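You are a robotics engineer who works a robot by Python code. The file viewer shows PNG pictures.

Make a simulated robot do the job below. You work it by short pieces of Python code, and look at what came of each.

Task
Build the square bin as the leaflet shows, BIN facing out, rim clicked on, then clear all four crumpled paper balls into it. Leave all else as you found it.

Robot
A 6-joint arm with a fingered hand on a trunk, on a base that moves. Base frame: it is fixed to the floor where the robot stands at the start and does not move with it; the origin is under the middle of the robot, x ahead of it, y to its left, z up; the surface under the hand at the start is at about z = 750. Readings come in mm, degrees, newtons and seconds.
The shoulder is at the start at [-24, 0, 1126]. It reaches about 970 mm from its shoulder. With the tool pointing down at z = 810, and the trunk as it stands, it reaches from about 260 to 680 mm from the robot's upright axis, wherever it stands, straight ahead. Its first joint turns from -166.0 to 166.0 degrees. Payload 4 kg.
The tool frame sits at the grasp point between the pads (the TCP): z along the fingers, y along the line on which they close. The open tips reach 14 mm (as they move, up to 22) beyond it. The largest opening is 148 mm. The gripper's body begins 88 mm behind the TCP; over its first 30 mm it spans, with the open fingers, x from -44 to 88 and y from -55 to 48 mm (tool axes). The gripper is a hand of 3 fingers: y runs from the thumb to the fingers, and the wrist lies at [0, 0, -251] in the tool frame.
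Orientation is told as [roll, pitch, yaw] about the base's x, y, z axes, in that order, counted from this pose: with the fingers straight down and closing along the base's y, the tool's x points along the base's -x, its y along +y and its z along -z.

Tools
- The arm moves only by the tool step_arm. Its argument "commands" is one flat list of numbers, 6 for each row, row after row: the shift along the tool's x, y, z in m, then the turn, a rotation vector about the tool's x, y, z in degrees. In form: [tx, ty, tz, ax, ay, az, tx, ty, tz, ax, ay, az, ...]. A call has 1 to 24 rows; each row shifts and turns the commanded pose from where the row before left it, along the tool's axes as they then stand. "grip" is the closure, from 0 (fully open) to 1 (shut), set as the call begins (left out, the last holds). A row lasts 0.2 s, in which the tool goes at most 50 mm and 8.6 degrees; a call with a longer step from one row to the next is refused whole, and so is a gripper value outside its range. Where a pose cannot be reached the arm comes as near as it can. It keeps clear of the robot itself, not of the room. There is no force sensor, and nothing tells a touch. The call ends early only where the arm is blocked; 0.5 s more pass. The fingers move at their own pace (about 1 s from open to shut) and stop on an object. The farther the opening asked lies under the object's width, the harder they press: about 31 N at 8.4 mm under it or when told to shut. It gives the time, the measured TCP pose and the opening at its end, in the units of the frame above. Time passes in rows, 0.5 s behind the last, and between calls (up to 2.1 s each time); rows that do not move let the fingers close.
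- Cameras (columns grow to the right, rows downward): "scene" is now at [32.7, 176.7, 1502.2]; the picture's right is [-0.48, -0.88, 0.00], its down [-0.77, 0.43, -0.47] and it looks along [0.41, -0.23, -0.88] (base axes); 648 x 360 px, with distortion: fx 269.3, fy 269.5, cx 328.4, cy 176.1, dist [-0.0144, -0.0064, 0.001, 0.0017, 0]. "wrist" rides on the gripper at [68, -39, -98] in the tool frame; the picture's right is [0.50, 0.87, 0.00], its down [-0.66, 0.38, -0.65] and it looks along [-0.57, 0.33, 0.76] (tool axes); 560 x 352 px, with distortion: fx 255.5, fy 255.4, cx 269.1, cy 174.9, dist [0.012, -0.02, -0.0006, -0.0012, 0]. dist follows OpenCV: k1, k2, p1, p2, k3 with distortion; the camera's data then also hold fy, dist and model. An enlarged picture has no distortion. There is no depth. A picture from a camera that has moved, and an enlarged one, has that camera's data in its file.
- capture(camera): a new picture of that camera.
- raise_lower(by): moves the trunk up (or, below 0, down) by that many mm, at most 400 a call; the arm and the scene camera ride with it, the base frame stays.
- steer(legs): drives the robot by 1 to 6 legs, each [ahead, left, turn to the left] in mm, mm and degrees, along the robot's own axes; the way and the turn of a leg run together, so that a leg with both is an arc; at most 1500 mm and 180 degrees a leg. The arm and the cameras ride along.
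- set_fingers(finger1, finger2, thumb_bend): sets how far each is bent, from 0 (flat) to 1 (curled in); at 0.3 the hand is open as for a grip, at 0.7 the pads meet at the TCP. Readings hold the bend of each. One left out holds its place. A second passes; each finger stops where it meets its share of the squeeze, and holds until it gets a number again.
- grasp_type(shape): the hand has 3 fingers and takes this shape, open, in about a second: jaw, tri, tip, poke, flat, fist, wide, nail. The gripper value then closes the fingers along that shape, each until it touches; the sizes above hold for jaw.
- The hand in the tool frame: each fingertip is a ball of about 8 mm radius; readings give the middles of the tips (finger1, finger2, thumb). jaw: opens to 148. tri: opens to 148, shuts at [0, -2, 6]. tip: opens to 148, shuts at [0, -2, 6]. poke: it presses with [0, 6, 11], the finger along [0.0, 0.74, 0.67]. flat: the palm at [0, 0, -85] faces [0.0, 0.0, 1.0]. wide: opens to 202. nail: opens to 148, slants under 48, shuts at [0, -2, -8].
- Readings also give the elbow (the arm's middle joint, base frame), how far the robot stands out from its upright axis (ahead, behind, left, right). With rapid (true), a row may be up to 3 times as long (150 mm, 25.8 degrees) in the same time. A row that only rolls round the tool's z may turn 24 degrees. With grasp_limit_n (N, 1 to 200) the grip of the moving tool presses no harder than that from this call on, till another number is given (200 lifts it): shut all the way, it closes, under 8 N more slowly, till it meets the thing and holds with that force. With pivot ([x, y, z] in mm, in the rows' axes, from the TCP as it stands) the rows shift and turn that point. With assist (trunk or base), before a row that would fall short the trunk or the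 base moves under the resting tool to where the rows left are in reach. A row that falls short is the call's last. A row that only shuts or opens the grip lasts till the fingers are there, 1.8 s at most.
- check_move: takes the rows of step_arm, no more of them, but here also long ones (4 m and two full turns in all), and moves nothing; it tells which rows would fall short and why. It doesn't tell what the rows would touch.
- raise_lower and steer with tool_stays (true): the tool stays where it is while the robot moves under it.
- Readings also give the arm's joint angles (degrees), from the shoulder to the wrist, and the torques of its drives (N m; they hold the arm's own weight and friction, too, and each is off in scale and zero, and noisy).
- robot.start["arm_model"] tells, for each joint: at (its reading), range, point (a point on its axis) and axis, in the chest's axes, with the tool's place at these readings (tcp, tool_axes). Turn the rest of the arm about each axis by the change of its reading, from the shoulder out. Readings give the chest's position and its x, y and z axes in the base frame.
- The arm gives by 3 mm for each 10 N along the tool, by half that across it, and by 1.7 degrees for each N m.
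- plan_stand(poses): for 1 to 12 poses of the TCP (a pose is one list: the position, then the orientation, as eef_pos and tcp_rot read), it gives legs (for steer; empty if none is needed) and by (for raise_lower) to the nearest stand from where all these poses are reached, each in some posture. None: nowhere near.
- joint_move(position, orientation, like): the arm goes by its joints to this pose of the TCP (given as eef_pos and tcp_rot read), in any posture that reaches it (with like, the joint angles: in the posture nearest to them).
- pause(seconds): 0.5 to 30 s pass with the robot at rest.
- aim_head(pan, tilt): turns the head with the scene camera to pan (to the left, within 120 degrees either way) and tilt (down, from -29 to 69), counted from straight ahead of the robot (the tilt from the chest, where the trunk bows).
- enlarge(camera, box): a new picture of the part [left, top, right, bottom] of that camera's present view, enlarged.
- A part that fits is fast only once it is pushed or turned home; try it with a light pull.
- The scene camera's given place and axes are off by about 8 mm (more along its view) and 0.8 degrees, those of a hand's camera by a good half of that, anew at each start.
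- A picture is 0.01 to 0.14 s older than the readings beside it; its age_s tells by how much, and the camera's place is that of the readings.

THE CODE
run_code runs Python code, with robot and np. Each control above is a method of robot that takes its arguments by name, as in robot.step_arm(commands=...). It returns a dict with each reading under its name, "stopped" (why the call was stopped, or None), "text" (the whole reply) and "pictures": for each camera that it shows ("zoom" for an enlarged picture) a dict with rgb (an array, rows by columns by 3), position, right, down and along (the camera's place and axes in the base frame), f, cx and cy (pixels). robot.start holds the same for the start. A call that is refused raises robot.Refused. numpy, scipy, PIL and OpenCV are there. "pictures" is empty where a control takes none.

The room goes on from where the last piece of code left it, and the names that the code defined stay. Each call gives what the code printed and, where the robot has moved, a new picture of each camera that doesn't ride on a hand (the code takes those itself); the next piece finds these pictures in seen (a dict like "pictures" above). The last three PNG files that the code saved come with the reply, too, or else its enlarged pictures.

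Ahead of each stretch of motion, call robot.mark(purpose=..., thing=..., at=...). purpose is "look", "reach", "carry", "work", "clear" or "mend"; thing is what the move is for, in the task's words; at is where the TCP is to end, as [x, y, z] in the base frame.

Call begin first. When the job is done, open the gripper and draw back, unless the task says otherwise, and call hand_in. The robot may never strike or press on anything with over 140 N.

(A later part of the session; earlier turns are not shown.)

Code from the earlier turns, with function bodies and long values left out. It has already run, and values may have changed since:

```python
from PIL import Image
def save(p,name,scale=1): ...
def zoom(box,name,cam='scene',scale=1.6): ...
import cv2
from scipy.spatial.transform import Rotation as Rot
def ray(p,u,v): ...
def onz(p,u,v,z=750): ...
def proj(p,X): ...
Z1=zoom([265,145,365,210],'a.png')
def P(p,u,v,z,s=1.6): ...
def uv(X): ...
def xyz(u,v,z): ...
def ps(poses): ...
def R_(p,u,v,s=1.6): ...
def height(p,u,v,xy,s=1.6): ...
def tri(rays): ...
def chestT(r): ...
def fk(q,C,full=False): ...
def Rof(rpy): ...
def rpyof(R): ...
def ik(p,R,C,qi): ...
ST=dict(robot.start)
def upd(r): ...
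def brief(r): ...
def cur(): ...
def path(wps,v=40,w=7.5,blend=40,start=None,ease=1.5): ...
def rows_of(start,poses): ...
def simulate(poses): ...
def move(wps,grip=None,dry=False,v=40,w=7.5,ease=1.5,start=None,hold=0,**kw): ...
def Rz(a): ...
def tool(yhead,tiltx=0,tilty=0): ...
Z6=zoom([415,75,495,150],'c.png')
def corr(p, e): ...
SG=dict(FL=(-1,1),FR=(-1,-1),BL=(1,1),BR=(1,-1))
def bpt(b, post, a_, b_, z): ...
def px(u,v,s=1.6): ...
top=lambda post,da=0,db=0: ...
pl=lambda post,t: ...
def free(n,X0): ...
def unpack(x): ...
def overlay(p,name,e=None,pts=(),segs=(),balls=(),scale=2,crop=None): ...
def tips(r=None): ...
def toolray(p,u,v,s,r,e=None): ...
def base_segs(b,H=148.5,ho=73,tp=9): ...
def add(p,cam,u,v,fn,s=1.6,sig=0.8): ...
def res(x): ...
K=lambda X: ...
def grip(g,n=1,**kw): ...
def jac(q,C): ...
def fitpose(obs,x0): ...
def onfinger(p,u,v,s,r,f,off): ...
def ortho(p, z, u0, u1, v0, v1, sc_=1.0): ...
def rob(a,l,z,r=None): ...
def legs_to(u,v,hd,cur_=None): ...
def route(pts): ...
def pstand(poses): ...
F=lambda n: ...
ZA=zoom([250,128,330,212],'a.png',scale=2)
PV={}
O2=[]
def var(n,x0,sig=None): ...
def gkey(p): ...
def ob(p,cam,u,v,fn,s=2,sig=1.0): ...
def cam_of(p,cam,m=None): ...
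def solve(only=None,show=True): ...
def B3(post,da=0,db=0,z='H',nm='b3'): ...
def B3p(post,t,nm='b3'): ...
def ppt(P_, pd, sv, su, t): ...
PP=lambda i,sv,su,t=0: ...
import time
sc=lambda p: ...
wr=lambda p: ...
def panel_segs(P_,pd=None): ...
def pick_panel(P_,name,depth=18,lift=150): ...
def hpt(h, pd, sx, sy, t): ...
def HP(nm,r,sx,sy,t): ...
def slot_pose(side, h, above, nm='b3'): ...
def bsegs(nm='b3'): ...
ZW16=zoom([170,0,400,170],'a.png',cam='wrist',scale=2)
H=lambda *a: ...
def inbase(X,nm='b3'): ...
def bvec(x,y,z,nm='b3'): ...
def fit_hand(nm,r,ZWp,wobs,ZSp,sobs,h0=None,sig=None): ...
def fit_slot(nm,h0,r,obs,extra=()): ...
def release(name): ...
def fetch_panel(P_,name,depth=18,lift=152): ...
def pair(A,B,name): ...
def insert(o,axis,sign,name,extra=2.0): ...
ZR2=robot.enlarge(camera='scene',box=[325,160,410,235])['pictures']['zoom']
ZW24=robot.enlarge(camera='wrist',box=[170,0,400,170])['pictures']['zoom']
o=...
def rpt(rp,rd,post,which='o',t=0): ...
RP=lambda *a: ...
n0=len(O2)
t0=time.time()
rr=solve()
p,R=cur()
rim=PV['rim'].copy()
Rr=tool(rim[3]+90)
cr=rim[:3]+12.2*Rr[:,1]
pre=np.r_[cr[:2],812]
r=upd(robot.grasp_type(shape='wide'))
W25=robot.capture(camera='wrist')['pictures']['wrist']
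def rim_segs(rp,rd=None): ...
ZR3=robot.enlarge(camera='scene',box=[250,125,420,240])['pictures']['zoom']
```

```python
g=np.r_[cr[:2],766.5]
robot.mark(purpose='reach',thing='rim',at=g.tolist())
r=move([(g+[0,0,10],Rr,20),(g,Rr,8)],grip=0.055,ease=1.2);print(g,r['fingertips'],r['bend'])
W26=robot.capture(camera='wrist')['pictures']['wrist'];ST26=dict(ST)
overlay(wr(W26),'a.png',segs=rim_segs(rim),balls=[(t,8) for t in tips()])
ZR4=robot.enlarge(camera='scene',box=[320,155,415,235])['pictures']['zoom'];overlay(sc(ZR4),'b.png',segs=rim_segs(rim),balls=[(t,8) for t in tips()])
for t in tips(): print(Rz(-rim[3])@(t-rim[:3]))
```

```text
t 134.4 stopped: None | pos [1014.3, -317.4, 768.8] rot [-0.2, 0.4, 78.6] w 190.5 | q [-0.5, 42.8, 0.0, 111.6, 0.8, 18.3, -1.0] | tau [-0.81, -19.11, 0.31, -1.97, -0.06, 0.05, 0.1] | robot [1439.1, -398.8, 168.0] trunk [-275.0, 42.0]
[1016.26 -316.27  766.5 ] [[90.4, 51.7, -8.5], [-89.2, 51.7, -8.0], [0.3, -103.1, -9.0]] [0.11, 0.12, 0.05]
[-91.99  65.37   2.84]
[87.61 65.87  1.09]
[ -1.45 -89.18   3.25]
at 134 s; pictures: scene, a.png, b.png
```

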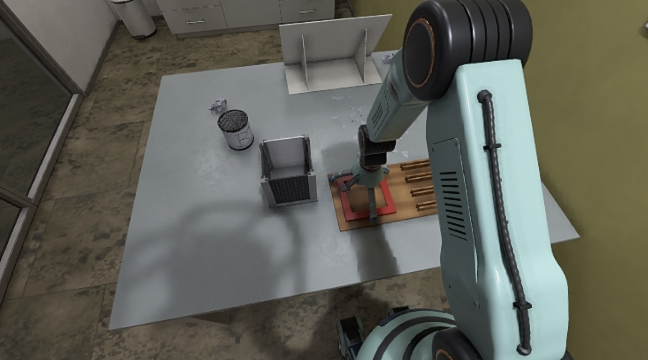

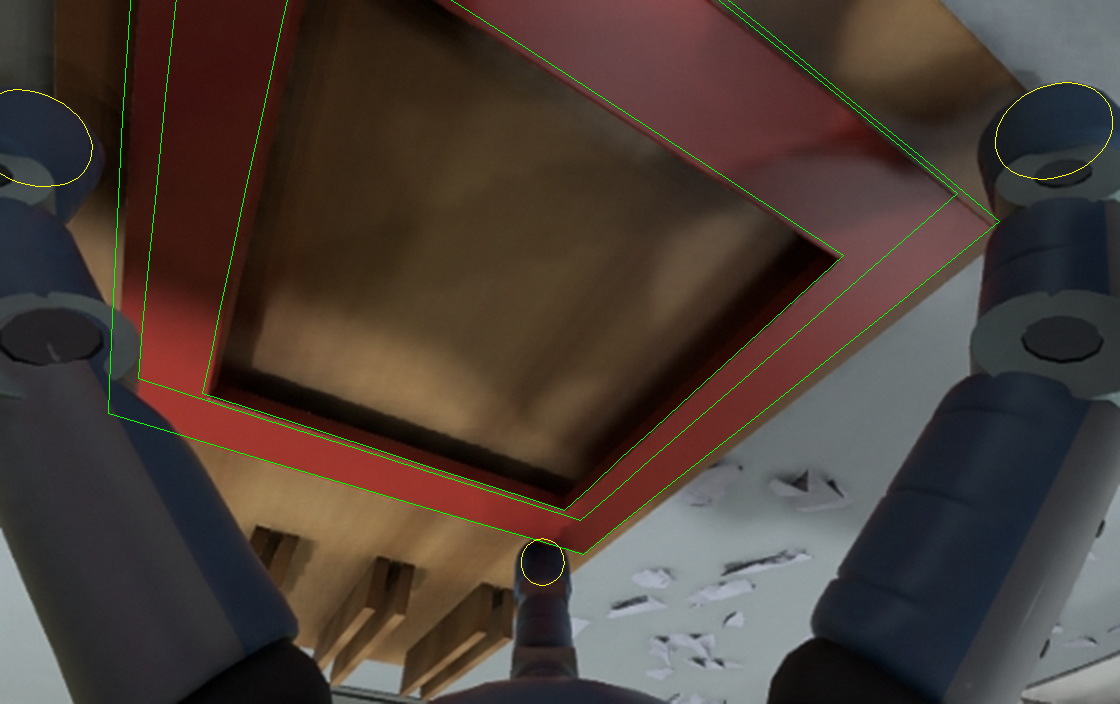

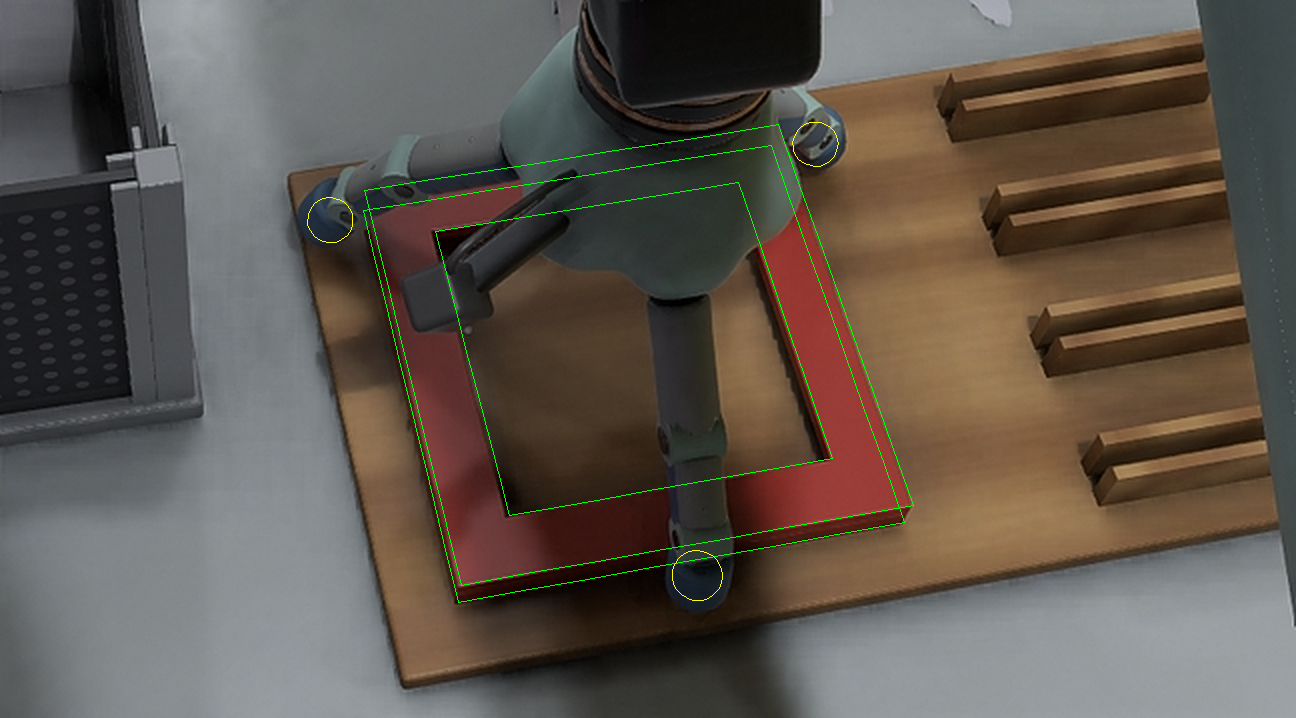

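```python
ZW26=robot.enlarge(camera='wrist',box=[60,60,530,300])['pictures']['zoom']
im=Image.fromarray(np.clip(ZW26['rgb']*1.6,0,255).astype(np.uint8));im.resize((im.width*2,im.height*2),Image.LANCZOS).save('a.png')
```

```text
at 134 s; pictures: a.png
```

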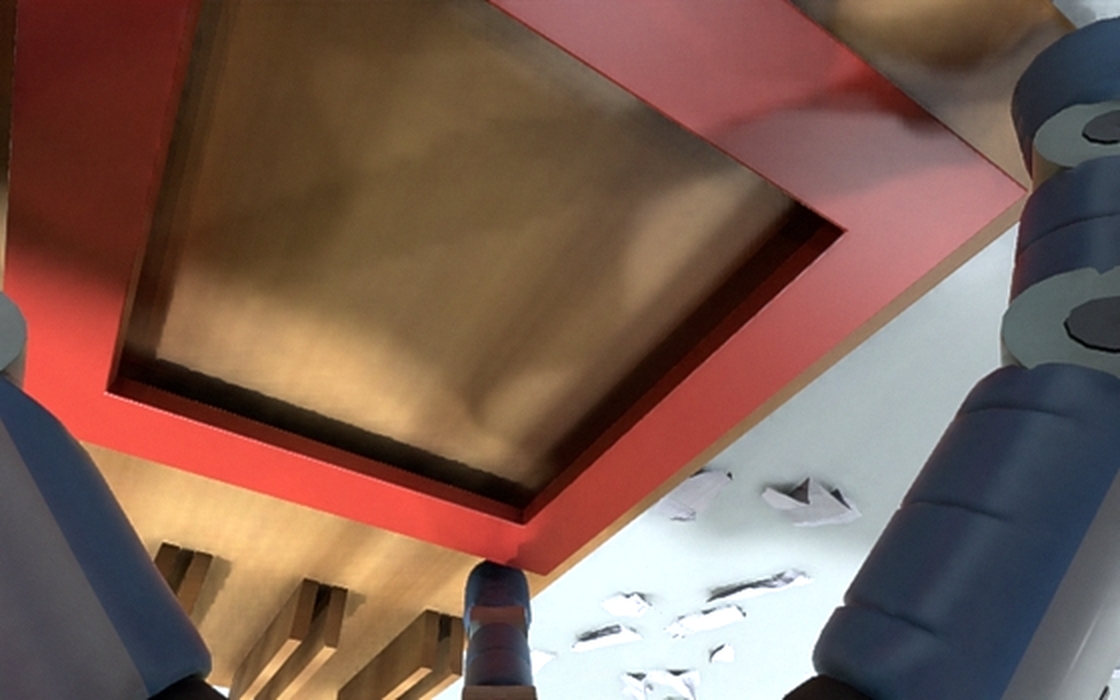

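```python
def rim_fit(obs,x0):
    rd=PV['rd'];O=[]
    for q,u,v,(k,w_,t),sig in obs: O.append((q,px(u,v,2),rpt(np.zeros(4),rd,k,w_,t),sig))
    x,f=fitpose(O,x0);return x,f
x,f=rim_fit([(wr(ZW26),847,230,('FL','i',0),1.5),(wr(ZW26),524,523,('BL','i',0),1.5),(wr(ZW26),106,392,('BR','i',0),1.5),(wr(ZW26),1028,190,('FL','o',0),1.5),(wr(ZW26),546,575,('BL','o',0),1.5)],np.r_[rim[:3],0,0,rim[3]])
print(x,f.round(1),rim)
Rx=Rot.from_rotvec(np.radians(x[3:])).as_matrix();print(Rot.from_matrix(Rx).as_euler('xyz',degrees=True))
for t in tips()+[cur()[0]]: print(Rx.T@(t-x[:3]))
```

```text
[1026.85 -317.46  774.06   -0.46   -0.62   78.29] [-0.2 -0.2  0.7  1.2 -0.1 -0.2  0.1  0.1 -0.4 -0.9] [1028.21 -318.71  774.91   78.44]
[-0.69 -0.18 78.29]
[-93.09  63.49   4.75]
[86.49 64.49  2.45]
[ -2.15 -90.81   3.01]
[-2.51 12.36 -5.1 ]
at 134 s; pictures: none, as the robot has not moved
```

```python
p,R=cur()
robot.mark(purpose='reach',thing='rim',at=(p+[0,0,-3.5]).tolist())
r=move([(p+Rz(rim[3])@np.array([2.3,-0.5,-3.5]),R,4)],ease=0.5)
r=grip(0.165)
W27=robot.capture(camera='wrist')['pictures']['wrist'];save(W27,'a.png',2)
p,R=cur()
robot.mark(purpose='carry',thing='rim',at=(p+[0,0,40]).tolist())
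r=move([(p+[0,0,40],R,10)],ease=1.5);print(r['fingertips']);ST28=dict(ST)
ZW28=robot.enlarge(camera='wrist',box=[60,60,530,300])['pictures']['zoom']
def bright(p,name,g=1.5):
    im=Image.fromarray(np.clip(p['rgb']*float(g),0,255).astype(np.uint8));im.resize((im.width*2,im.height*2),Image.LANCZOS).save(name)
bright(ZW28,'b.png');ZR5=zoom([320,145,420,235],'c.png',scale=2)
```

```text
t 135.2 stopped: None | pos [1016.7, -314.8, 765.3] rot [-0.2, 0.4, 78.5] w 190.5 | q [-0.1, 43.2, 0.0, 111.5, 1.0, 17.9, -1.5] | tau [-0.77, -19.16, 1.02, -2.33, 0.0, 0.01, 0.13] | robot [1439.1, -398.8, 168.0] trunk [-275.0, 42.0]
t 136.3 stopped: None | pos [1017.7, -315.7, 767.5] rot [-0.3, 0.4, 78.5] w 176.6 | q [0.0, 42.8, 0.0, 111.7, 1.3, 18.3, -1.8] | tau [-0.73, -16.94, 1.12, -2.04, 0.0, -0.54, 0.19] | robot [1439.2, -398.8, 168.0] trunk [-275.0, 42.0]
[[83.5, 43.6, -3.3], [-81.6, 43.2, -1.6], [0.6, -87.7, 1.1]] [0.2, 0.21, 0.2]
t 138.0 stopped: None | pos [1016.9, -315.9, 804.1] rot [-0.1, 0.3, 78.5] w 173.2 | q [-0.1, 37.6, 0.0, 113.3, 0.8, 21.7, -1.3] | tau [-0.91, -18.87, 0.76, -2.28, -0.06, 0.05, 0.3] | robot [1439.1, -398.8, 168.0] trunk [-275.0, 42.0]
[[82.6, 45.2, -2.8], [-82.3, 45.0, -2.7], [0.3, -85.4, 1.4]]
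at 138 s; pictures: scene, a.png, b.png, c.png
```

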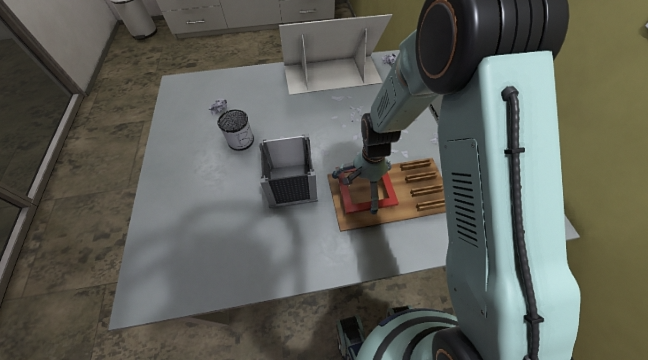

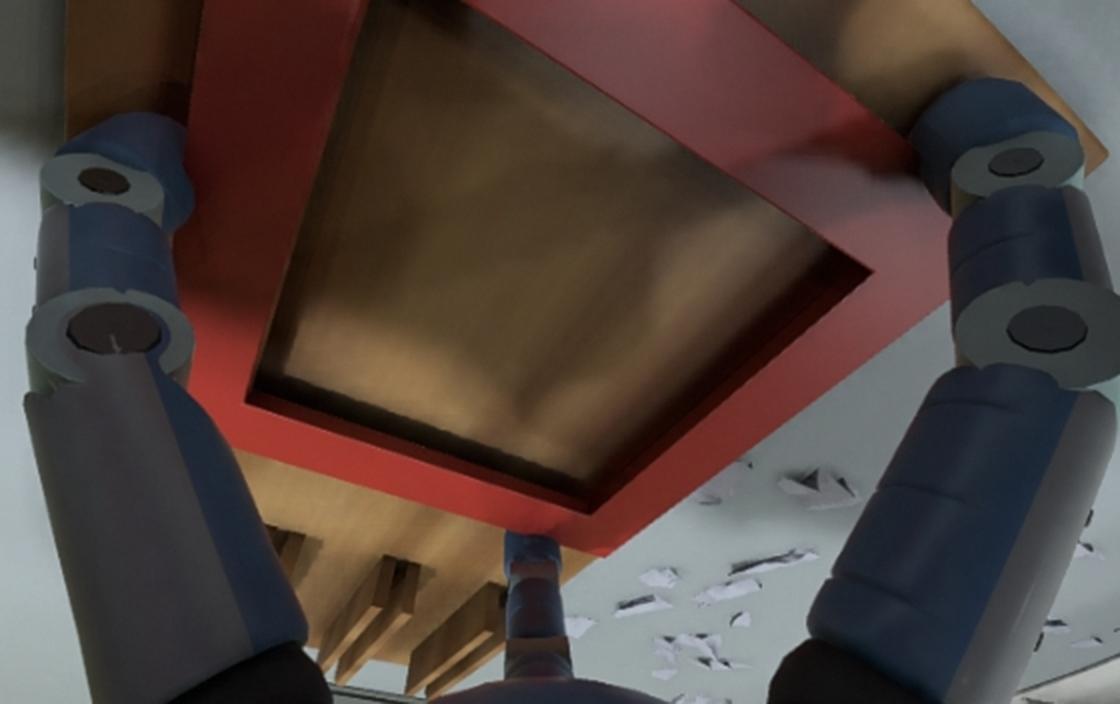

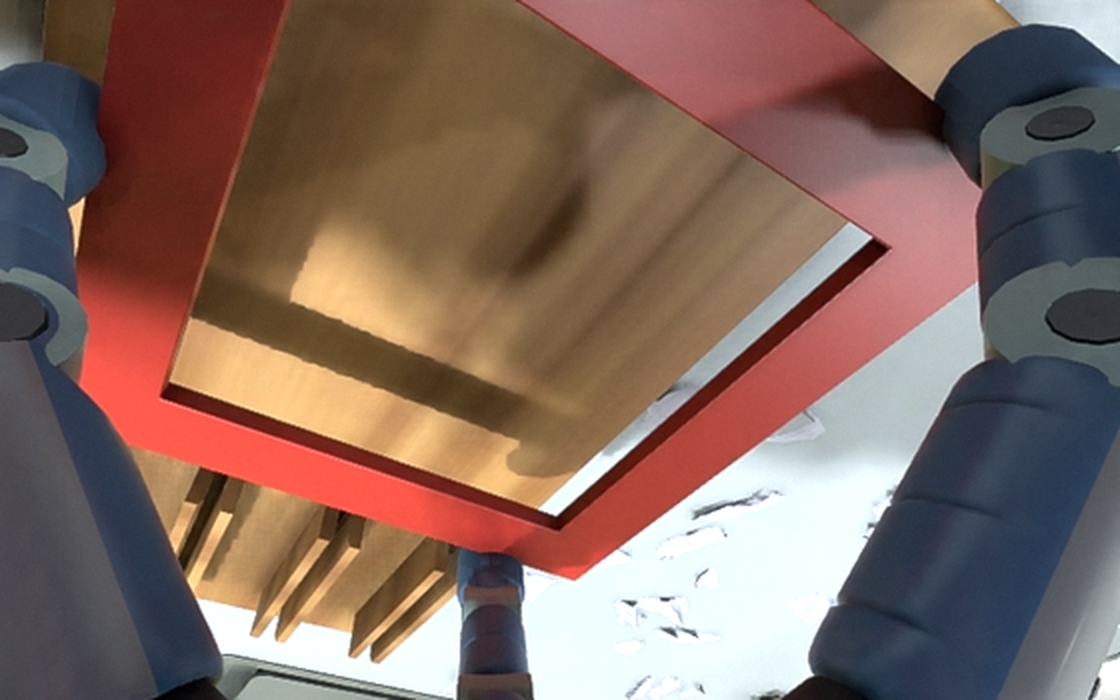

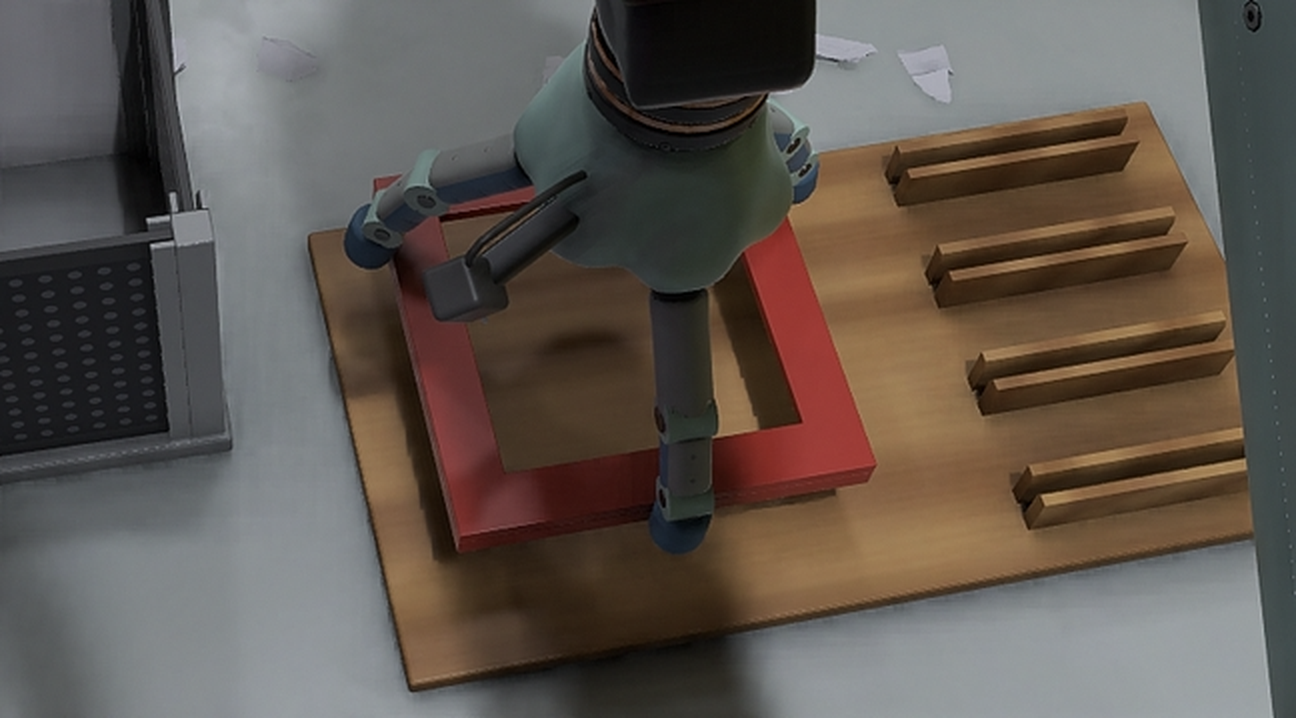

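```python
x,f=rim_fit([(wr(ZW28),889,248,('FL','i',0),1.5),(wr(ZW28),559,530,('BL','i',0),1.5),(wr(ZW28),160,398,('BR','i',0),1.5),(wr(ZW28),575,580,('BL','o',0),1.5),
 (sc(ZR5),461,537,('FR','o',0),1),(sc(ZR5),876,464,('BR','o',0),1),(sc(ZR5),374,179,('FL','o',0),1),(sc(ZR5),802,422,('BR','i',0),1),(sc(ZR5),505,472,('FR','i',0),1)],np.r_[rim[:3]+[0,0,38],0,0,rim[3]])
print(x,f.round(1))
Rx=Rot.from_rotvec(np.radians(x[3:])).as_matrix();print(Rot.from_matrix(Rx).as_euler('xyz',degrees=True))
for t in tips()+[cur()[0]]: print(Rx.T@(t-x[:3]))
```

```text
[1017.66 -315.97  810.03    0.17    0.46   78.55] [ 0.  -0.1 -1.5  0.4  0.2 -0.1  0.7 -0.2  0.1 -0.6 -0.2 -0.3 -0.9  0.1
 -0.4 -0.3  0.2  0.1]
[ 0.4   0.23 78.56]
[-82.61  46.02  -3.42]
[82.29 45.66 -3.72]
[ -0.44 -84.69  -6.59]
[-0.06  0.71 -5.93]
at 138 s; pictures: none, as the robot has not moved
```

```python
p,R=cur();ztop=PV['b'][3]+PV['bd'][1]
Rd=Rz(PV['b3'][2])@Rx.T
pt=np.r_[PV['b3'][:2],ztop+7+13.8]+Rd@(p-x[:3]);Rt=Rd@R;print(pt,rpyof(Rt),ztop)
wp=[(np.r_[p[:2]+0.1*(pt-p)[:2],935],R,35),(np.r_[p[:2]+0.3*(pt-p)[:2],948],Rt,35),(pt+[0,0,22],Rt,35),(pt,Rt,12)]
move(wp,dry=True)
robot.mark(purpose='carry',thing='rim',at=(pt-[0,0,16]).tolist())
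r=move(wp,ease=2);print(r['fingertips']);ST29=dict(ST)
ZW29=robot.enlarge(camera='wrist',box=[60,60,530,300])['pictures']['zoom'];bright(ZW29,'a.png')
W29=robot.capture(camera='wrist')['pictures']['wrist'];overlay(wr(W29),'b.png',segs=bsegs())
ZR6=zoom([245,120,335,210],'c.png',scale=2)
```

```text
[ 898.33 -517.17  919.11] [-0.5   0.07 76.99] 904.2372833999086
rows 14 ik err 0.0 qmin [-23.32  22.92   0.    86.34  -3.58  22.45  -0.92] qmax [ -0.31  37.4    0.   113.7    0.68  50.79  26.37] qend [-23.29  37.4    0.    86.5   -3.58  49.6   26.37]
every row is in reach
fingertips at the last pose, as now bent (base frame): [[836.0, -588.0, 922.0], [873.0, -427.0, 922.0], [982.0, -536.0, 918.0]]
t 141.3 stopped: None | pos [897.8, -516.9, 919.2] rot [-0.4, -0.2, 77.2] w 175.5 | q [-23.5, 37.5, 0.0, 86.2, -3.9, 49.8, 26.7] | tau [-1.47, -22.67, 1.2, -4.01, -0.09, -0.08, 0.13] | robot [1439.1, -398.8, 168.0] trunk [-275.0, 42.0]
[[82.6, 45.2, -2.8], [-82.4, 45.1, -1.6], [-0.3, -87.3, 0.0]]
at 141 s; pictures: scene, a.png, b.png, c.png
```

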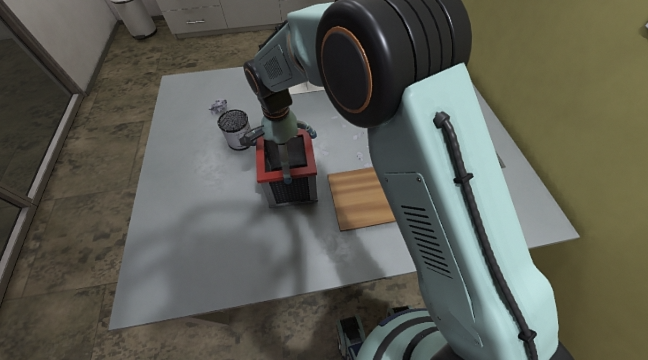

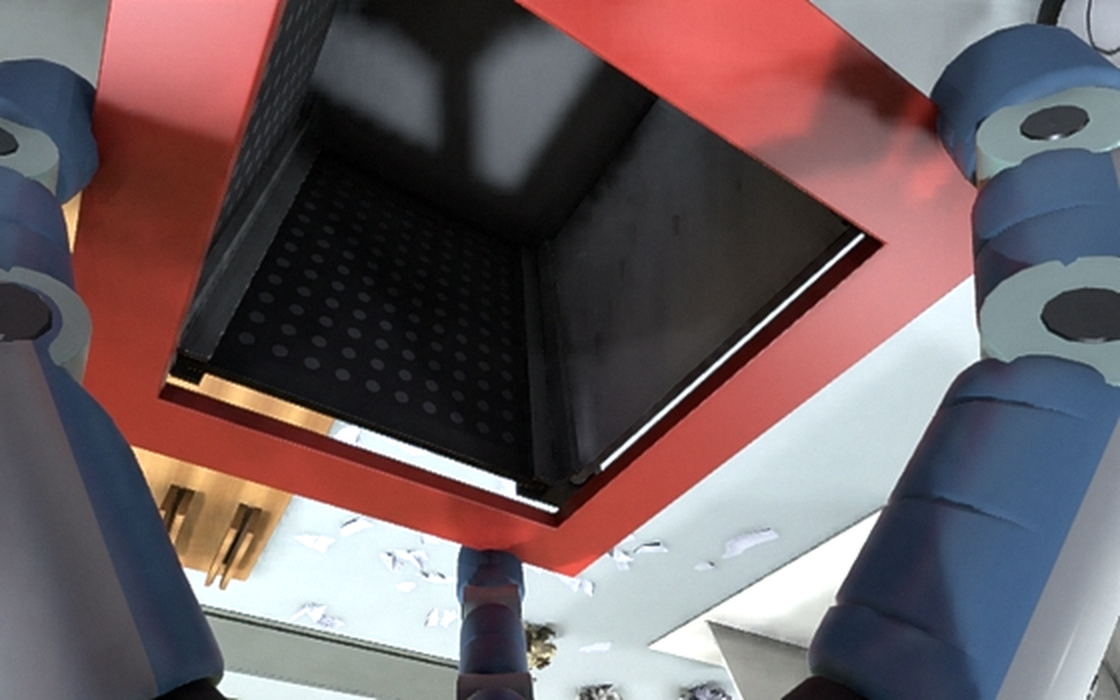

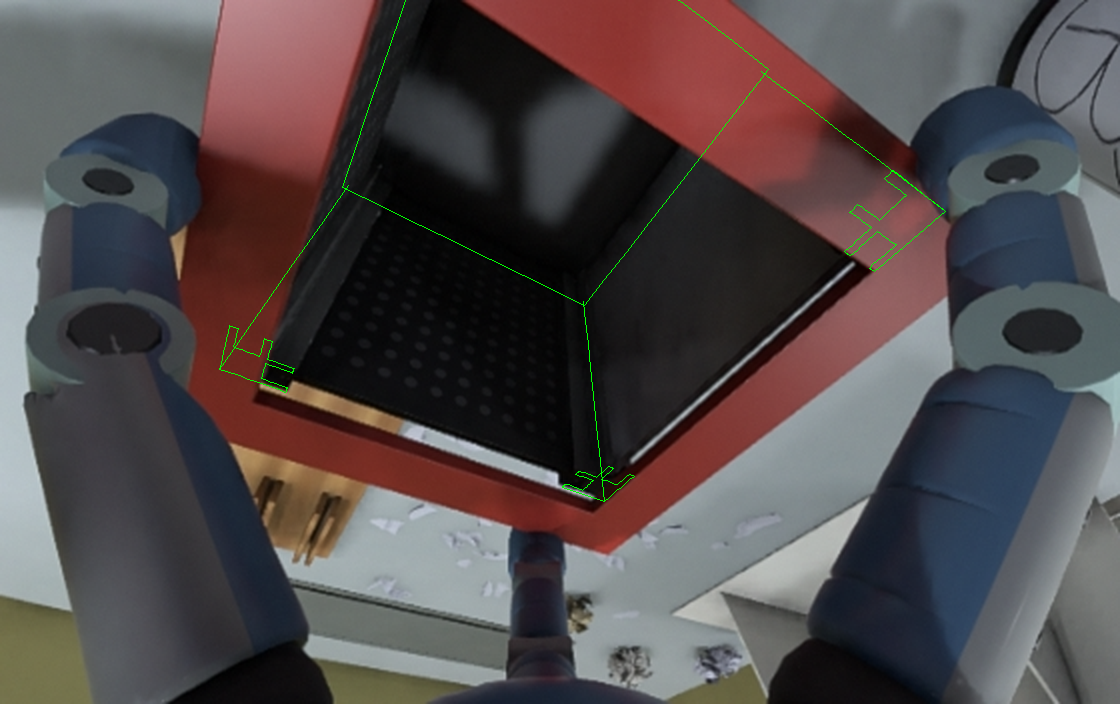

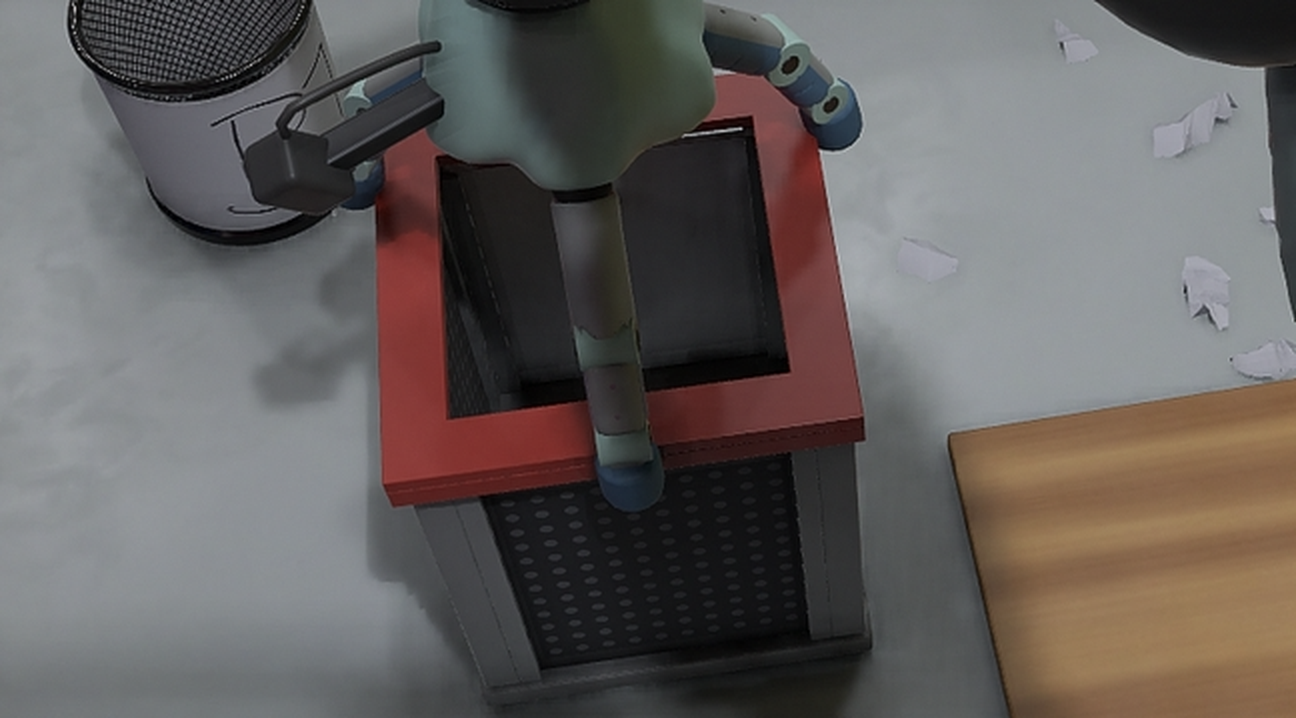

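```python
ZW29a=robot.enlarge(camera='wrist',box=[110,165,180,209])['pictures']['zoom']
ZW29b=robot.enlarge(camera='wrist',box=[260,220,340,270])['pictures']['zoom']
im=Image.fromarray(np.clip((np.vstack([ZW29a['rgb'],ZW29b['rgb']])/255.)**0.55*255,0,255).astype(np.uint8));im.resize((1120,1400),Image.LANCZOS).save('a.png')
```

```text
at 141 s; pictures: a.png
```

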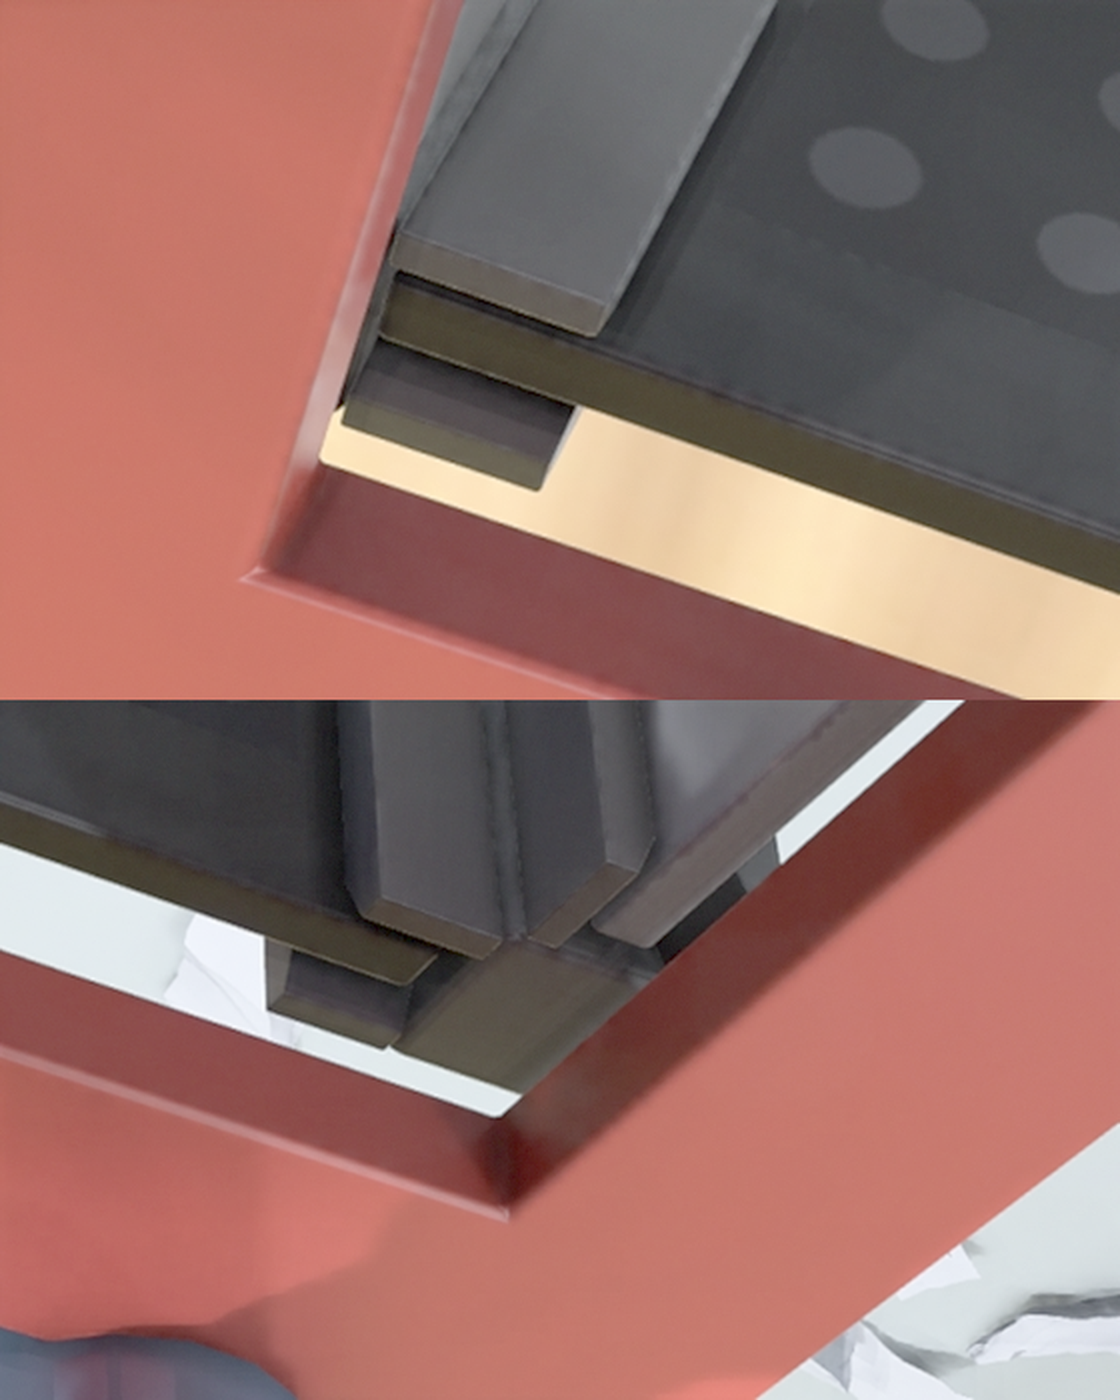

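```python
def asZA(p):
    q=dict(p)
    for k in ('position','right','down','along'): q[k]=ZA[k]
    return q
var('rh',np.r_[PV['b3'][:2],925,0,0,0])
def RH(k,w_='o',t=0):
    return lambda m:m['rh'][:3]+Rz(PV['b3'][2])@Rot.from_rotvec(np.radians(m['rh'][3:])).as_matrix()@rpt(np.zeros(4),m['rd'],k,w_,t)
n0=len(O2);ZR6a=asZA(ZR6)
for p_,u,v,f,sg in [(ZW29a,540,491,B3('BR',.1,20.6),1.5),(ZW29a,607,301,B3('BR',12.3,20.6),1.5),(ZW29b,266,309,B3('BL',.1,20.6),1.5),(ZW29b,381,197,B3('BL',12.3,20.6),1.5),(ZW29b,608,163,B3('BL',20.6,12.3),1.5),
  (ZW29a,246,577,RH('BR','i'),1.5),(ZW29b,508,518,RH('BL','i'),1.5),(ZW29,886,242,RH('FL','i'),2),(ZW29,574,578,RH('BL'),2)]: ob(p_,'w',u,v,f,sig=sg)
for u,v,f in [(385,486,RH('FR')),(862,417,RH('BR')),(393,506,RH('FR','o',1)),(864,440,RH('BR','o',1)),(449,419,RH('FR','i')),(789,373,RH('BR','i')),(752,116,RH('BL','i')),(435,156,RH('FL','i'))]: ob(ZR6a,'s',u,v,f,sig=.5)
rr=solve(only=['rh',gkey(ZW29a)],show=False);print(rr[n0:].round(1).tolist(),PV[gkey(ZW29a)])
print(inbase(PV['rh'][:3]),PV['rh'][3:])
overlay(sc(ZR6a),'a.png',segs=bsegs())
```

```text
[[-1.0, -0.8], [-0.9, -0.5], [1.4, 0.2], [1.7, -0.1], [-0.8, -0.0], [0.5, 0.0], [0.2, -0.4], [-0.1, 1.4], [0.0, 0.9], [-2.5, -0.8], [1.0, -0.0], [-0.6, 1.3], [0.9, -0.1], [-1.5, 1.2], [0.6, -0.6], [-0.5, 0.4], [0.4, 1.4]] [ 0.66  0.38 -1.02  0.    0.02  0.1 ]
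[-1.   -1.29 20.96] [-0.37 -0.95 -0.23]
at 141 s; pictures: a.png
```

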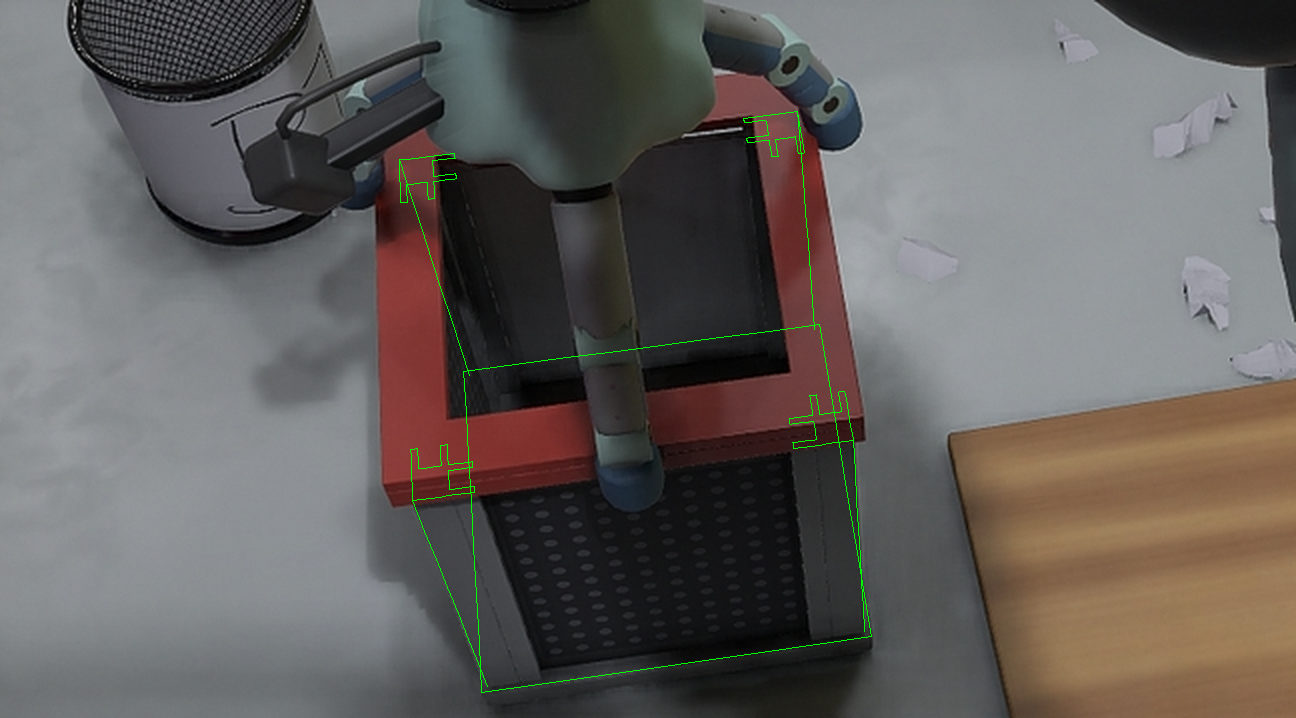

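```python
p,R=cur()
Rb3=Rz(PV['b3'][2]);Rc=Rb3@Rot.from_rotvec(np.radians([0.25,0.6,0.23])).as_matrix()@Rb3.T
robot.mark(purpose='work',thing='rim',at=(p-[0,0,16]).tolist())
r=move([(p+bvec(.9,1.35,-2),Rc@R,2.5),(p+bvec(.9,1.35,-16),Rc@R,4)],ease=1);print(p,r['fingertips']);ST30=dict(ST)
ZW30=robot.enlarge(camera='wrist',box=[60,60,530,300])['pictures']['zoom'];bright(ZW30,'a.png')
ZR7=robot.enlarge(camera='scene',box=[245,120,335,210])['pictures']['zoom']
overlay(sc(asZA(ZR7)),'b.png',segs=rim_segs(np.r_[PV['b3'][:2],ztop+5,PV['b3'][2]]))
```

```text
t 142.9 stopped: None | pos [895.9, -516.0, 904.4] rot [0.1, 0.6, 77.2] w 177.5 | q [-23.0, 38.5, 0.0, 87.2, -3.4, 47.0, 25.8] | tau [-0.14, -19.34, 0.49, -2.65, -0.49, 0.3, 0.24] | robot [1439.1, -398.8, 168.0] trunk [-275.0, 42.0]
[ 897.8 -516.9  919.2] [[82.6, 45.2, -2.8], [-82.2, 44.3, -1.8], [-0.3, -87.3, 0.0]]
at 143 s; pictures: scene, a.png, b.png
```

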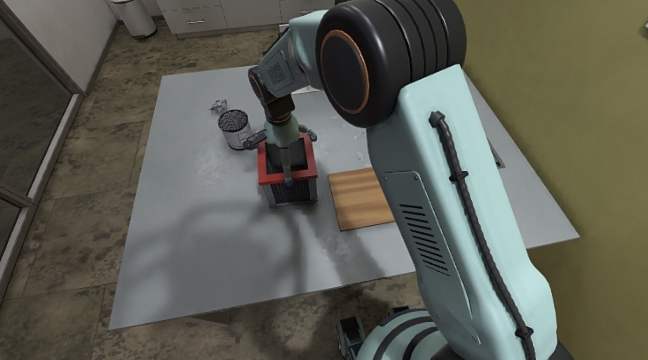

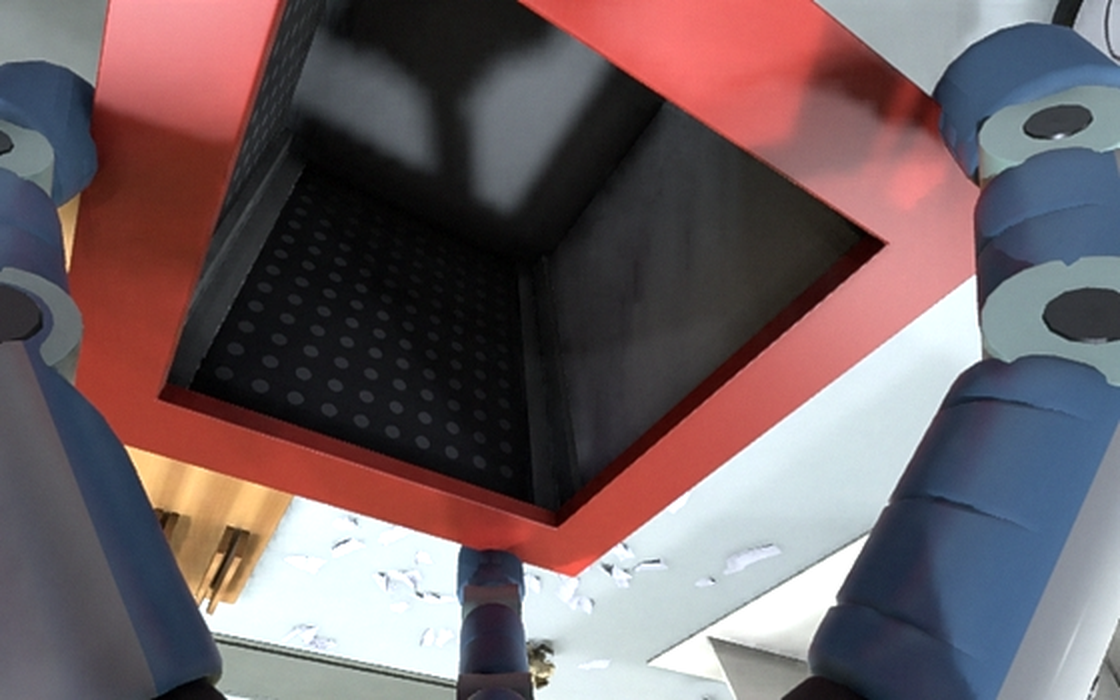

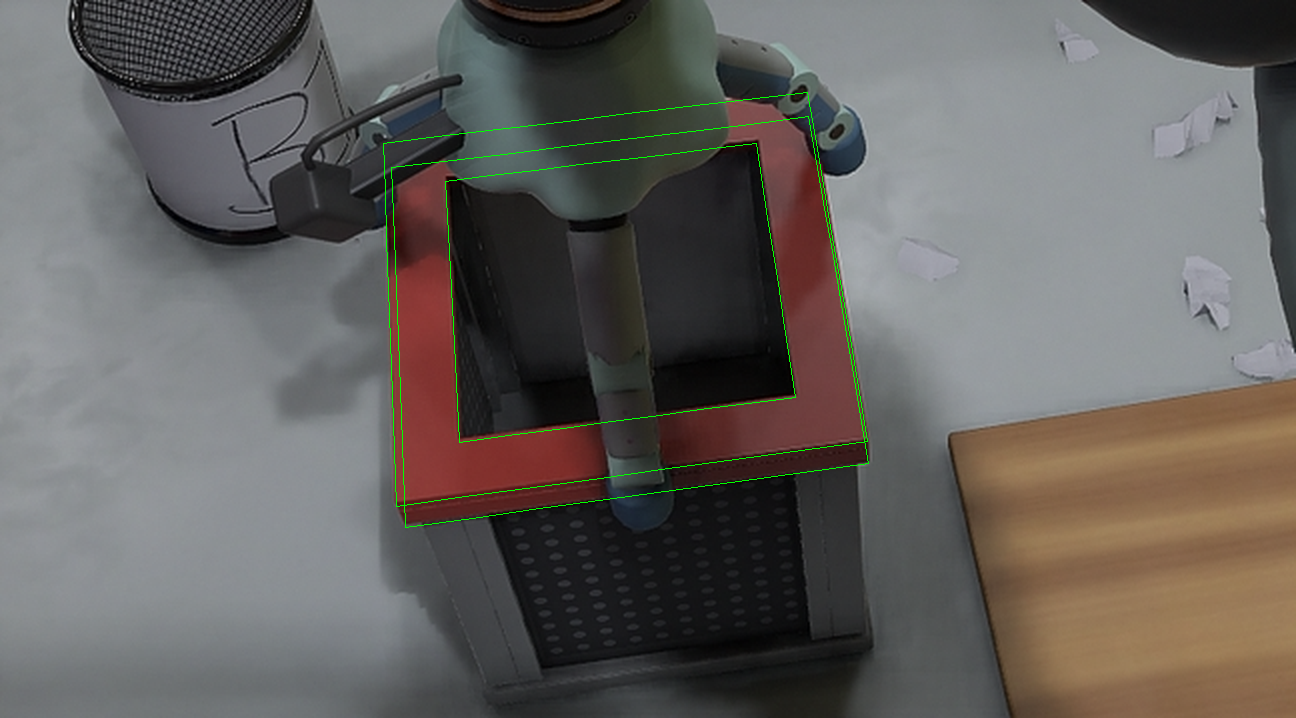

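```python
m=dict(PV);c=RH('BR','i')(m);print('plate thickness',c[2]-height(wr(ZW29a),322,463,c,2)[0][2]);c=RH('BL','i')(m);print(c[2]-height(wr(ZW29b),499,418,c,2)[0][2])
def rimshift(A,B):
    # sub-pixel shift of rim corners between two scene enlargements (px of the 648-wide picture)
    out=[]
    for (u,v) in ((203,255),(430,222),(228,218),(396,197)):
        a=cv2.cvtColor(A['rgb'],cv2.COLOR_RGB2LAB)[...,1].astype(np.float32);b_=cv2.cvtColor(B['rgb'],cv2.COLOR_RGB2LAB)[...,1].astype(np.float32)
        t=a[v-12:v+12,u-12:u+12];res_=cv2.matchTemplate(cv2.resize(b_[v-24:v+24,u-24:u+24],None,fx=4,fy=4,interpolation=cv2.INTER_CUBIC),cv2.resize(t,None,fx=4,fy=4,interpolation=cv2.INTER_CUBIC),cv2.TM_CCOEFF_NORMED)
        j,i=np.unravel_index(res_.argmax(),res_.shape);out.append(((i-48)/4,(j-48)/4))
    return np.array(out).round(2).tolist()
print('px per mm down',proj(sc(asZA(ZR7)),np.array([RH('FR')(m)-[0,0,16],RH('FR')(m)-[0,0,17]])))
p,R=cur()
robot.mark(purpose='work',thing='rim',at=(p-[0,0,3]).tolist())
r=move([(p-[0,0,8],R,2.5)],ease=1);print(r['fingertips']);ST31=dict(ST)
ZW31=robot.enlarge(camera='wrist',box=[60,60,530,300])['pictures']['zoom'];bright(ZW31,'a.png')
ZR8=robot.enlarge(camera='scene',box=[245,120,335,210])['pictures']['zoom'];print(rimshift(ZR7,ZR8))
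overlay(sc(asZA(ZR8)),'b.png',segs=rim_segs(np.r_[PV['b3'][:2],ztop+5,PV['b3'][2]]))
```

```text
plate thickness 5.5735612018087295
5.489718458790662
px per mm down [[196.3  255.07]
 [196.63 255.85]]
t 144.4 stopped: None | pos [896.4, -516.5, 903.6] rot [0.9, 0.7, 77.2] w 178.4 | q [-23.2, 38.5, 0.0, 87.6, -3.8, 46.0, 26.2] | tau [-0.44, -11.26, 0.98, -0.07, -0.33, 0.12, 0.21] | robot [1439.1, -398.8, 168.0] trunk [-275.0, 42.0]
[[82.6, 45.2, -2.8], [-82.2, 44.3, -1.8], [0.1, -87.2, 0.0]]
[[-0.75, -0.5], [-1.0, -0.5], [-0.75, -0.5], [-1.0, -0.25]]
at 144 s; pictures: scene, a.png, b.png
```

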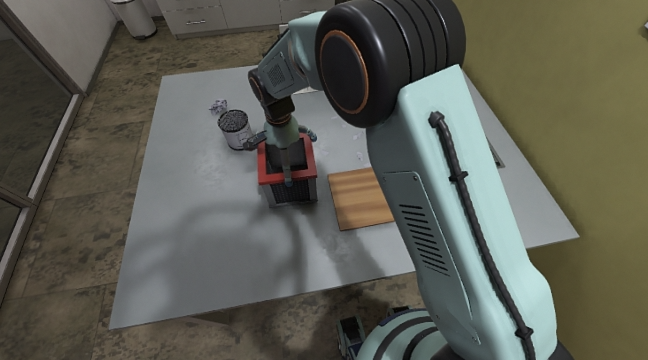

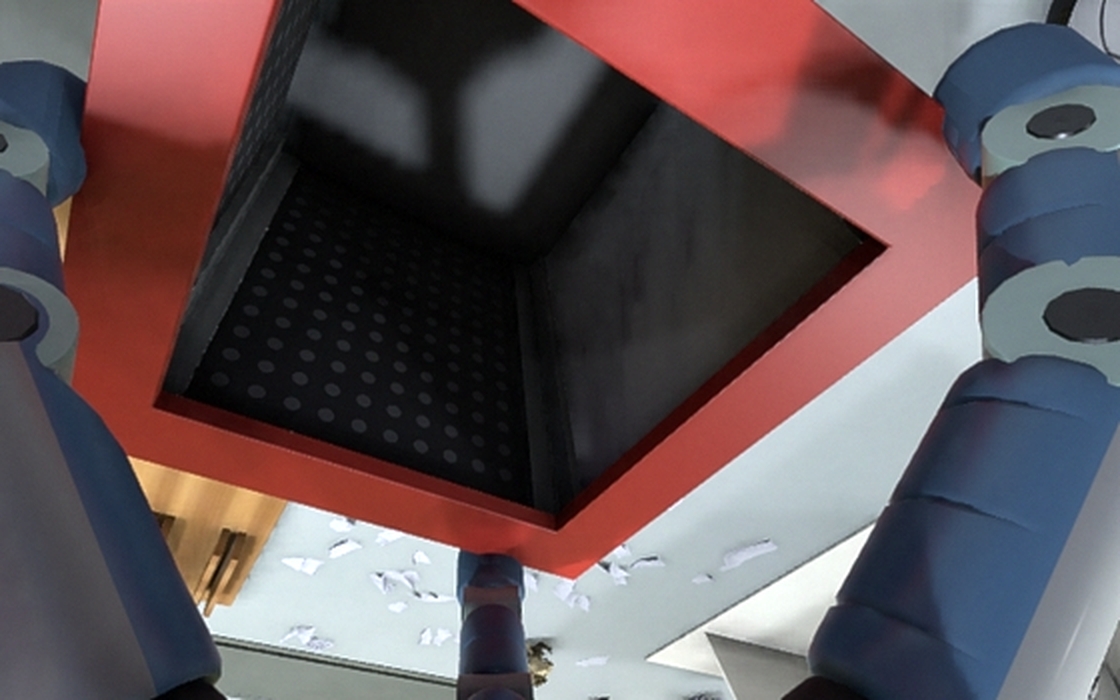

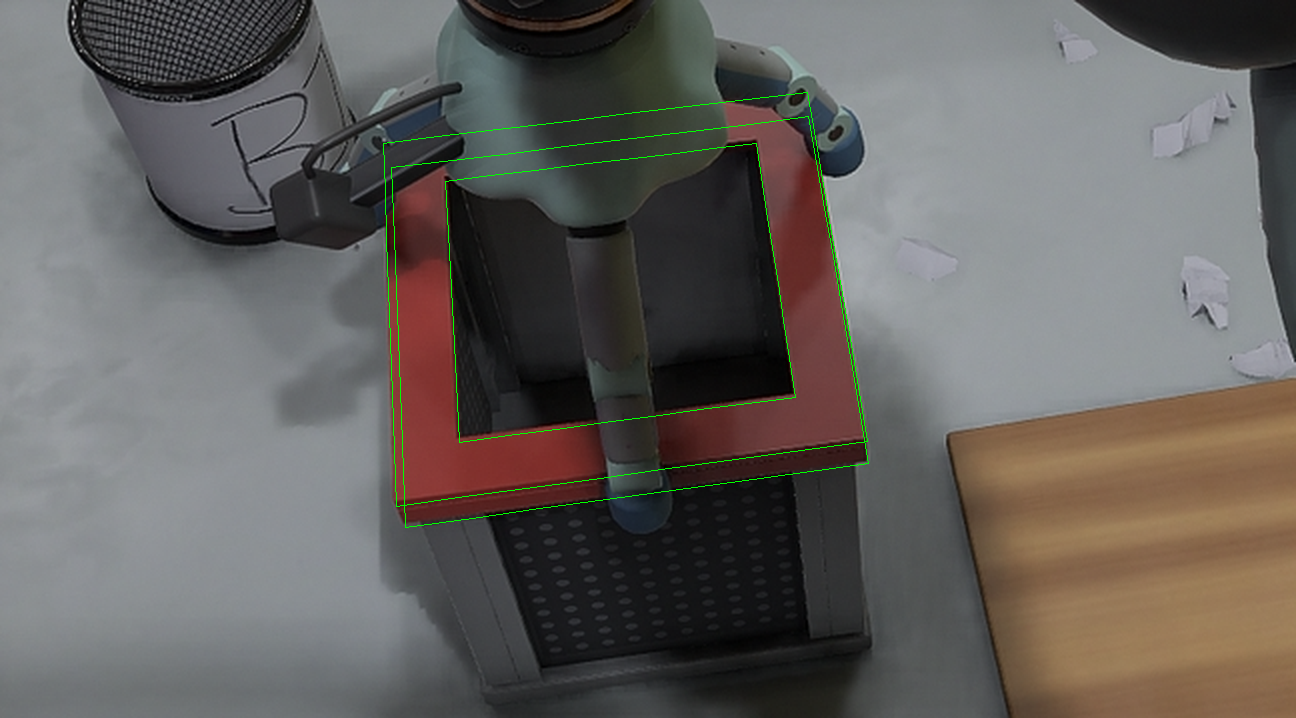

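```python
def gam(p,name,g=0.5,s=2):
    im=Image.fromarray(np.clip((p['rgb']/255.)**g*255,0,255).astype(np.uint8));im.resize((im.width*s,im.height*s),Image.LANCZOS).save(name)
gam(ZW29,'a.png');gam(ZW31,'b.png')
ZW31a=robot.enlarge(camera='wrist',box=[110,160,190,210])['pictures']['zoom']
ZW31b=robot.enlarge(camera='wrist',box=[260,220,340,270])['pictures']['zoom']
im=Image.fromarray(np.clip((np.vstack([ZW31a['rgb'],ZW31b['rgb']])/255.)**0.5*255,0,255).astype(np.uint8));im.resize((1120,1400),Image.LANCZOS).save('c.png')
```

```text
at 144 s; pictures: a.png, b.png, c.png
```

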